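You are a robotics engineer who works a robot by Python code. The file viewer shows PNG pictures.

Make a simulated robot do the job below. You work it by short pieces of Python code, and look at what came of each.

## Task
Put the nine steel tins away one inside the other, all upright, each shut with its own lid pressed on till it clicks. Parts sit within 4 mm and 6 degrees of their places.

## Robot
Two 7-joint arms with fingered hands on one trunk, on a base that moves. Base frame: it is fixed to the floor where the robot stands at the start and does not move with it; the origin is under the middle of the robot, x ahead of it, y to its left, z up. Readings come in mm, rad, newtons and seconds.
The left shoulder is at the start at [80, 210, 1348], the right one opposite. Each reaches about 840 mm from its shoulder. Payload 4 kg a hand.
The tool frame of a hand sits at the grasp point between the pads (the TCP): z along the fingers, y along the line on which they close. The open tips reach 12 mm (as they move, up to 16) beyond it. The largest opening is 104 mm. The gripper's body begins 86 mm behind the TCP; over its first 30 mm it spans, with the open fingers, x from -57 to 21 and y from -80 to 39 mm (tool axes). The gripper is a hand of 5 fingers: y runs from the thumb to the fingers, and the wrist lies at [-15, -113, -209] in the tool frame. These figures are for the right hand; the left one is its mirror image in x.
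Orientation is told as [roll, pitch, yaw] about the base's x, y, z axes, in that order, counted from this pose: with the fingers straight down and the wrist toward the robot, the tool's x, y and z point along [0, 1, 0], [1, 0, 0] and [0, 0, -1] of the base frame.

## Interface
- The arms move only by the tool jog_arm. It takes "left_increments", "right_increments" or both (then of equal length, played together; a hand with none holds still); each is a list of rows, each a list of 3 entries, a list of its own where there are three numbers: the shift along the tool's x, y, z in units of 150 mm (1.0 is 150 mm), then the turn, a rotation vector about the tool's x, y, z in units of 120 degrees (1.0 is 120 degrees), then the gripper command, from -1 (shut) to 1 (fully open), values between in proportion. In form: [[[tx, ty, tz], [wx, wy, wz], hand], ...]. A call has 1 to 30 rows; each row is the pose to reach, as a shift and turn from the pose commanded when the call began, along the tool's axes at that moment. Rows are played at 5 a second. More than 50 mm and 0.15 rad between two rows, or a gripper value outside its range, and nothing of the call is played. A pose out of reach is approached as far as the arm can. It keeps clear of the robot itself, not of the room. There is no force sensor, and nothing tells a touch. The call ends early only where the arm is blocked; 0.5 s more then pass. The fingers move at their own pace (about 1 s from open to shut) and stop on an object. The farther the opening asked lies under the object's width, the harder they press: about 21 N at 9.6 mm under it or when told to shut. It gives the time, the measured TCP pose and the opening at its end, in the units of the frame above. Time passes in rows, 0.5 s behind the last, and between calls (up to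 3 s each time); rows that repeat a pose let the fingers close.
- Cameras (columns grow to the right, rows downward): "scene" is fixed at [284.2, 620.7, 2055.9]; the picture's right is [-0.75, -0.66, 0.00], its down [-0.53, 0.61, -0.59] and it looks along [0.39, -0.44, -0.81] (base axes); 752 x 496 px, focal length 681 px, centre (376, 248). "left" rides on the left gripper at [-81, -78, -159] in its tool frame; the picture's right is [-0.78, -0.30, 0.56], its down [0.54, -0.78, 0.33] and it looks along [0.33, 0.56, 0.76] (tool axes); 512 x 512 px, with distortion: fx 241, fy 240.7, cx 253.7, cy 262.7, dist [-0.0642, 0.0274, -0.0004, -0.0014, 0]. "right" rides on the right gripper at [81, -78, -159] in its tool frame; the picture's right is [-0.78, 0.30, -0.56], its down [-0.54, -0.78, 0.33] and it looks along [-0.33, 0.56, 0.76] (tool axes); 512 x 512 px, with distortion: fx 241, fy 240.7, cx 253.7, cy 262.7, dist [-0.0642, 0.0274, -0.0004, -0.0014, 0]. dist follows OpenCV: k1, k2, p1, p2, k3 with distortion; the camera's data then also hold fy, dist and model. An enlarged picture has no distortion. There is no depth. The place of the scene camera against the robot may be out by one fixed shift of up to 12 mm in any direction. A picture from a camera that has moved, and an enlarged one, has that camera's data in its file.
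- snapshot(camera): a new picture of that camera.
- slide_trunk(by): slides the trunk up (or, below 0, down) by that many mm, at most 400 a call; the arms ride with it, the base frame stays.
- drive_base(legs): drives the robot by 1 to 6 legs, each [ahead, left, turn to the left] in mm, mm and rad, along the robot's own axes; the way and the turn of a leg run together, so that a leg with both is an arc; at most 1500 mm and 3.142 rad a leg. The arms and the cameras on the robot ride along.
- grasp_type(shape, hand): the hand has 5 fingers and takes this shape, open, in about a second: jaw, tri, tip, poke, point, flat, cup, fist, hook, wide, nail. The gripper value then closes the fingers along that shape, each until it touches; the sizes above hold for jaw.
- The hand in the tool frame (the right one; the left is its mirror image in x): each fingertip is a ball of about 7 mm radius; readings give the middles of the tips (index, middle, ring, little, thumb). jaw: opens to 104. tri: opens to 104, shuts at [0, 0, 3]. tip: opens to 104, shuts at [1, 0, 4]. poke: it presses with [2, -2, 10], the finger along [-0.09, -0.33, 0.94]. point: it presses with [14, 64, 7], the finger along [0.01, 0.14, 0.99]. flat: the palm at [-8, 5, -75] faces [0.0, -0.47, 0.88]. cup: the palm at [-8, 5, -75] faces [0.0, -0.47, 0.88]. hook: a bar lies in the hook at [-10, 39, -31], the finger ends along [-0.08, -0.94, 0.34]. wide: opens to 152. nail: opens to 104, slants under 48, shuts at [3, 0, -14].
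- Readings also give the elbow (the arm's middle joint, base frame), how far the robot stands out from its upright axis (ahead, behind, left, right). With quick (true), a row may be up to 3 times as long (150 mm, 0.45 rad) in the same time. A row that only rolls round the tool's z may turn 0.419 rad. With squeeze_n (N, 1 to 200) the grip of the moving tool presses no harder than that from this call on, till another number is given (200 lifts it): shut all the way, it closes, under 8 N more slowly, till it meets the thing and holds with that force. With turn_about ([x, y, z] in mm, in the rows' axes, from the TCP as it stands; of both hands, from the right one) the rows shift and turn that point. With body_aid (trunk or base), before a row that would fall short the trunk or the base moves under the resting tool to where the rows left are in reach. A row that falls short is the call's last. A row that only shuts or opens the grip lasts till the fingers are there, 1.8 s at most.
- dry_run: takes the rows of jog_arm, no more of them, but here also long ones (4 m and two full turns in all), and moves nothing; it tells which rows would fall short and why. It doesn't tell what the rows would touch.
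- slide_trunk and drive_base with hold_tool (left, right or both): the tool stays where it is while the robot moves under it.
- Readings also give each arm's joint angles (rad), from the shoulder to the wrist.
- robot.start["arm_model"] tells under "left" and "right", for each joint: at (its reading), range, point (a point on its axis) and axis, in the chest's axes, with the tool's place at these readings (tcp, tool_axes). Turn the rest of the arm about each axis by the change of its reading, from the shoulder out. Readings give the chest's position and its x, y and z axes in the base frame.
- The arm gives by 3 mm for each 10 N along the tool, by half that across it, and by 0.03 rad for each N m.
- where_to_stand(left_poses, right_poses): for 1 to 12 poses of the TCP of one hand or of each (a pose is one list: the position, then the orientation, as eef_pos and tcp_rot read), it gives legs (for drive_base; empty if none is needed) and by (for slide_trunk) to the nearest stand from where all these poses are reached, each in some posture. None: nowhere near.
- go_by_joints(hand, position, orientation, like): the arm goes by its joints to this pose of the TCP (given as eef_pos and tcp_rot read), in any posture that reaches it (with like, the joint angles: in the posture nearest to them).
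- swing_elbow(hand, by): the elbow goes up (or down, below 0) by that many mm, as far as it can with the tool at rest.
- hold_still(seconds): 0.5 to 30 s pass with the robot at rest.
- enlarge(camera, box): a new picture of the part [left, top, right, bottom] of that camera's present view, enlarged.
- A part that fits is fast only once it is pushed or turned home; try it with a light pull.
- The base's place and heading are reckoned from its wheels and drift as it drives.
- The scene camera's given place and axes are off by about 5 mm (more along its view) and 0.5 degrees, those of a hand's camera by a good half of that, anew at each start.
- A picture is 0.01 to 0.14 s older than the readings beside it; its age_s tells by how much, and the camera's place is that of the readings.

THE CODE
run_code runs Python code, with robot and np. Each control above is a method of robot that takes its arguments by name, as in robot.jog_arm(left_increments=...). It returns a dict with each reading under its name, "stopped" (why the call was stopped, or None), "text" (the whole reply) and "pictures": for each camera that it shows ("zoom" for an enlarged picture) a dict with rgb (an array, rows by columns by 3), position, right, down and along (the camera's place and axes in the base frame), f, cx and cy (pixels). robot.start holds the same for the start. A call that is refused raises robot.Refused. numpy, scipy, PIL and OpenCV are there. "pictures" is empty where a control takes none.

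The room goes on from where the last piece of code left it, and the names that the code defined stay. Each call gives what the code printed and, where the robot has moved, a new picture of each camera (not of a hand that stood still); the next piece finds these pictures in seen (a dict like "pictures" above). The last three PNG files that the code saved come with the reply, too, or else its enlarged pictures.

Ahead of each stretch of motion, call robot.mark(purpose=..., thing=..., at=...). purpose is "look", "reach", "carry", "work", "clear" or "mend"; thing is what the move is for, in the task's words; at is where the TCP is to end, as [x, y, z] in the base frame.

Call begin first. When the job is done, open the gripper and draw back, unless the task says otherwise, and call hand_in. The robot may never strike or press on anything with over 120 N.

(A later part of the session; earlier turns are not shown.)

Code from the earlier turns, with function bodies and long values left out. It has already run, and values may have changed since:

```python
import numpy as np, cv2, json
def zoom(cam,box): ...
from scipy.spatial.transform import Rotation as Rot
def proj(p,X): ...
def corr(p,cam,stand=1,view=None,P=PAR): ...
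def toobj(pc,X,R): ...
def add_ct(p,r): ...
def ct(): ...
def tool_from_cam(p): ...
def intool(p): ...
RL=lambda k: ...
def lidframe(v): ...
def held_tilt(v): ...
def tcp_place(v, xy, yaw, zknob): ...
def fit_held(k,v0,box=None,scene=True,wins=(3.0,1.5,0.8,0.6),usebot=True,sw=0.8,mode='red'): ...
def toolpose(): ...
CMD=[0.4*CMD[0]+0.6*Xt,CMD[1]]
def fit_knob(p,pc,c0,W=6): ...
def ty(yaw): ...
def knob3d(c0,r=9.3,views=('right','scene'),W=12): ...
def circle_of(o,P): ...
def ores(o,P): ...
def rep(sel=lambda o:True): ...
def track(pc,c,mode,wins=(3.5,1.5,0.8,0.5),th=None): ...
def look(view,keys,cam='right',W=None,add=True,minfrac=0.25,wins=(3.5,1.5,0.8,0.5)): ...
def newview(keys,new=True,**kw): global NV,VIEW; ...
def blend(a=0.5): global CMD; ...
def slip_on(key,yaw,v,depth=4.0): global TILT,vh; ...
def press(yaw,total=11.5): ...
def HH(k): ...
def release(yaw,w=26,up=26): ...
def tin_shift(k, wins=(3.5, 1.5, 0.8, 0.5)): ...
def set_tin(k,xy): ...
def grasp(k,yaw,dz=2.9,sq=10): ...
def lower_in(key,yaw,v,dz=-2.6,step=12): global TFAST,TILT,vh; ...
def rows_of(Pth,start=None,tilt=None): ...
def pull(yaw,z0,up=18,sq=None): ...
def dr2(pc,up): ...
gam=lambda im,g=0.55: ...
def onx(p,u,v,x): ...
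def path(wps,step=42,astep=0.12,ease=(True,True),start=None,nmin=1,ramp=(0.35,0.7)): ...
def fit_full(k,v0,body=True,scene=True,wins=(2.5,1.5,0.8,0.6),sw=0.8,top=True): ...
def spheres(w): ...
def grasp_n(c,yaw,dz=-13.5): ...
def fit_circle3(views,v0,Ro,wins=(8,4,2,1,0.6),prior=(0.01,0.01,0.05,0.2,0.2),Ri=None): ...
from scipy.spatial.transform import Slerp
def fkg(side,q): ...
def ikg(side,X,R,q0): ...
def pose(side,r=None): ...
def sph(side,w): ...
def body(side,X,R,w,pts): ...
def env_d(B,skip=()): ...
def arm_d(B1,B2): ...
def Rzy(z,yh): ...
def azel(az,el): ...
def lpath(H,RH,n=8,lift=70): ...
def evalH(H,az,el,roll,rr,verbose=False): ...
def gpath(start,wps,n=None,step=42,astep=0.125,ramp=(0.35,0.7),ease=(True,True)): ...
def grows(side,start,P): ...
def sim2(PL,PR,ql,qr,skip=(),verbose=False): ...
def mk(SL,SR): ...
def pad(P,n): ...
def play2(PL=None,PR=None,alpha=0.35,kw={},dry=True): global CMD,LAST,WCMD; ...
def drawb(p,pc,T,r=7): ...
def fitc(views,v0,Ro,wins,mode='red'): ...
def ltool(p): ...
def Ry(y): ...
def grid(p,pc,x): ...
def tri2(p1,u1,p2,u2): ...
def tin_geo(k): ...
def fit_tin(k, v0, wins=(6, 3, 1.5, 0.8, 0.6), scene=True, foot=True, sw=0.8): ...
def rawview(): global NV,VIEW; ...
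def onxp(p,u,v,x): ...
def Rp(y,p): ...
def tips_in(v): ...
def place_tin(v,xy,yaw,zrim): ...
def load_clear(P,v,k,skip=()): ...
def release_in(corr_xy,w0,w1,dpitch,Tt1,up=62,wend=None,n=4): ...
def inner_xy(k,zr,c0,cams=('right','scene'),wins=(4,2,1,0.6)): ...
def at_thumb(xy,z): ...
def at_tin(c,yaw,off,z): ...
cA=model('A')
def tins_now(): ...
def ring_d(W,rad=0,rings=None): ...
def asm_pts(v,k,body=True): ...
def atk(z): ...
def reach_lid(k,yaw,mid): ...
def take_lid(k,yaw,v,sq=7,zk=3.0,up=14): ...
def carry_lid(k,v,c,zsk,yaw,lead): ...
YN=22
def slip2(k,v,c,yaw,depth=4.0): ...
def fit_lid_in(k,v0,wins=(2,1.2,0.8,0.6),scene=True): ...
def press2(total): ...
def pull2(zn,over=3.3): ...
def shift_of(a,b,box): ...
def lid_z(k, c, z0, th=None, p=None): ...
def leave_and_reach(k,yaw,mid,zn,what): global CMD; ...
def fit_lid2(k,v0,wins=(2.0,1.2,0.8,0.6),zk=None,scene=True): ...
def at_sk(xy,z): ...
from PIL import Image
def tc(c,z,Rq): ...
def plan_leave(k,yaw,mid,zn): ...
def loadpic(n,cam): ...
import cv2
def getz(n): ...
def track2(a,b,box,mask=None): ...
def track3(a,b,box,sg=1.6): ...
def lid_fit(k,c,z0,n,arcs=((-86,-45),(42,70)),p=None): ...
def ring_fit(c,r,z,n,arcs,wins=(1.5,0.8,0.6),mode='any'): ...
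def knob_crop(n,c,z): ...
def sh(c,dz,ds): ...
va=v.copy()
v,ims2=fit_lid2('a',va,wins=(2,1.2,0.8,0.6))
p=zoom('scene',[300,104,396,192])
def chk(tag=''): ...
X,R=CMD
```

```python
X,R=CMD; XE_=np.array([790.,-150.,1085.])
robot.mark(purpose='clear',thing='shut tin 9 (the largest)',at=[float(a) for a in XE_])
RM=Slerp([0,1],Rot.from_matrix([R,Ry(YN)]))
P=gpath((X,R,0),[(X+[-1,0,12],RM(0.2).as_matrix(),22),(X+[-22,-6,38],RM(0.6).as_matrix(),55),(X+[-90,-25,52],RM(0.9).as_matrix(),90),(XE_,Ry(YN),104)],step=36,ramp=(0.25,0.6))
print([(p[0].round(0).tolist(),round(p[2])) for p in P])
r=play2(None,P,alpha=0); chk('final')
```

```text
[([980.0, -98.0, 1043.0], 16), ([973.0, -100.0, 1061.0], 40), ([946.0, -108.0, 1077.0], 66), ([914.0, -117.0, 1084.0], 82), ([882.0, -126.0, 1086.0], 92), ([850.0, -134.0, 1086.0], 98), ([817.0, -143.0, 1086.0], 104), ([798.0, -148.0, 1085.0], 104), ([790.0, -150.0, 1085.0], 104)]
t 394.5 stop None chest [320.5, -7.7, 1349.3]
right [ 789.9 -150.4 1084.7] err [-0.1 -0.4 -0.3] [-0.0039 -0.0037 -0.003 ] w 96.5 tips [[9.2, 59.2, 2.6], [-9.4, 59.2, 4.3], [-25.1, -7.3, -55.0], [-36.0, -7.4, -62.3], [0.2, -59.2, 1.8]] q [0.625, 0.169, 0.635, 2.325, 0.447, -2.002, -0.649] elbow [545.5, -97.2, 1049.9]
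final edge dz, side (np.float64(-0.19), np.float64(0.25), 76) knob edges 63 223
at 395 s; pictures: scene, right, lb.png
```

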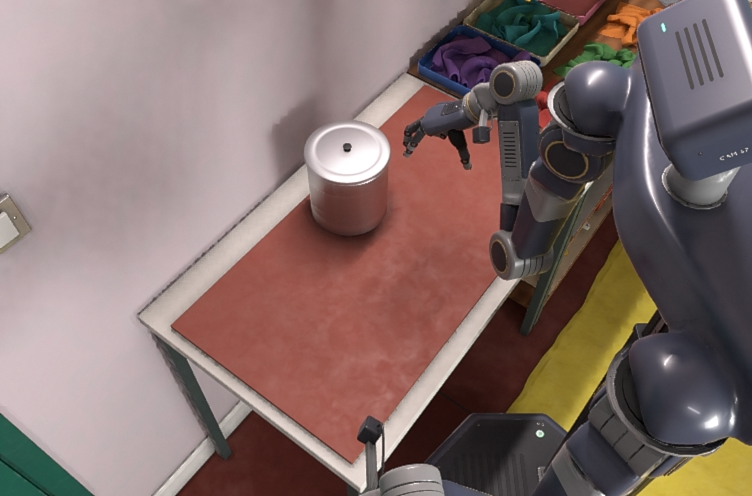

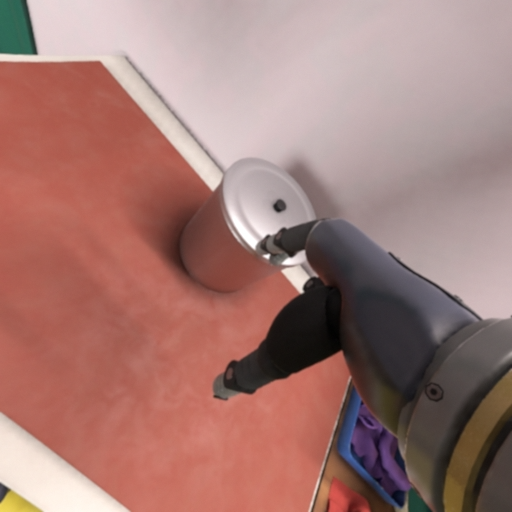

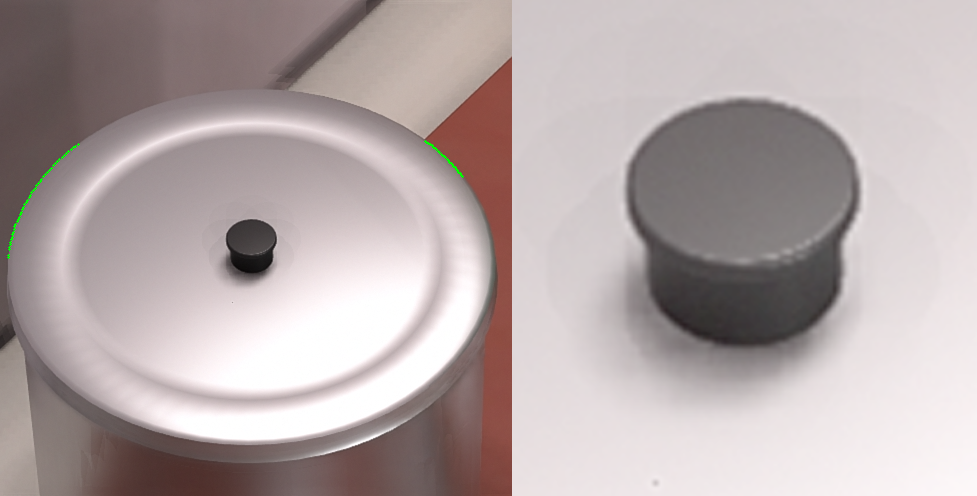

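```python
a=robot.start['pictures']['scene']['rgb']; b=seen['scene']['rgb']
Image.fromarray(np.hstack([a,b])).save('fin.png')
```

```text
at 395 s; pictures: fin.png
```

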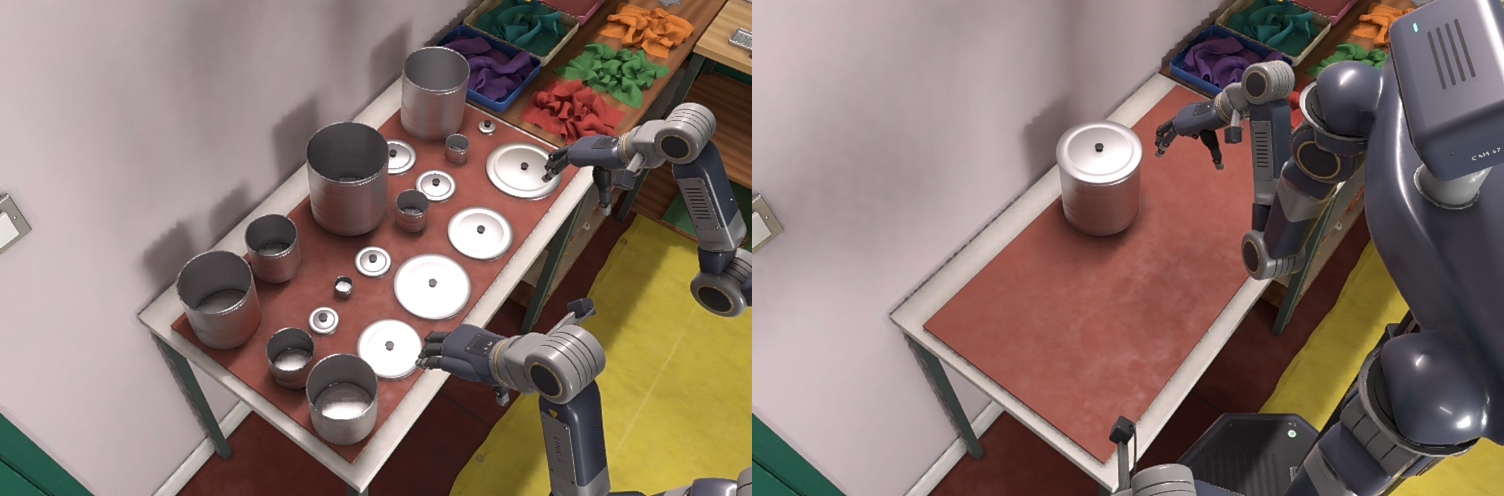

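Request:
hand_in()

```text
Handed in.
```

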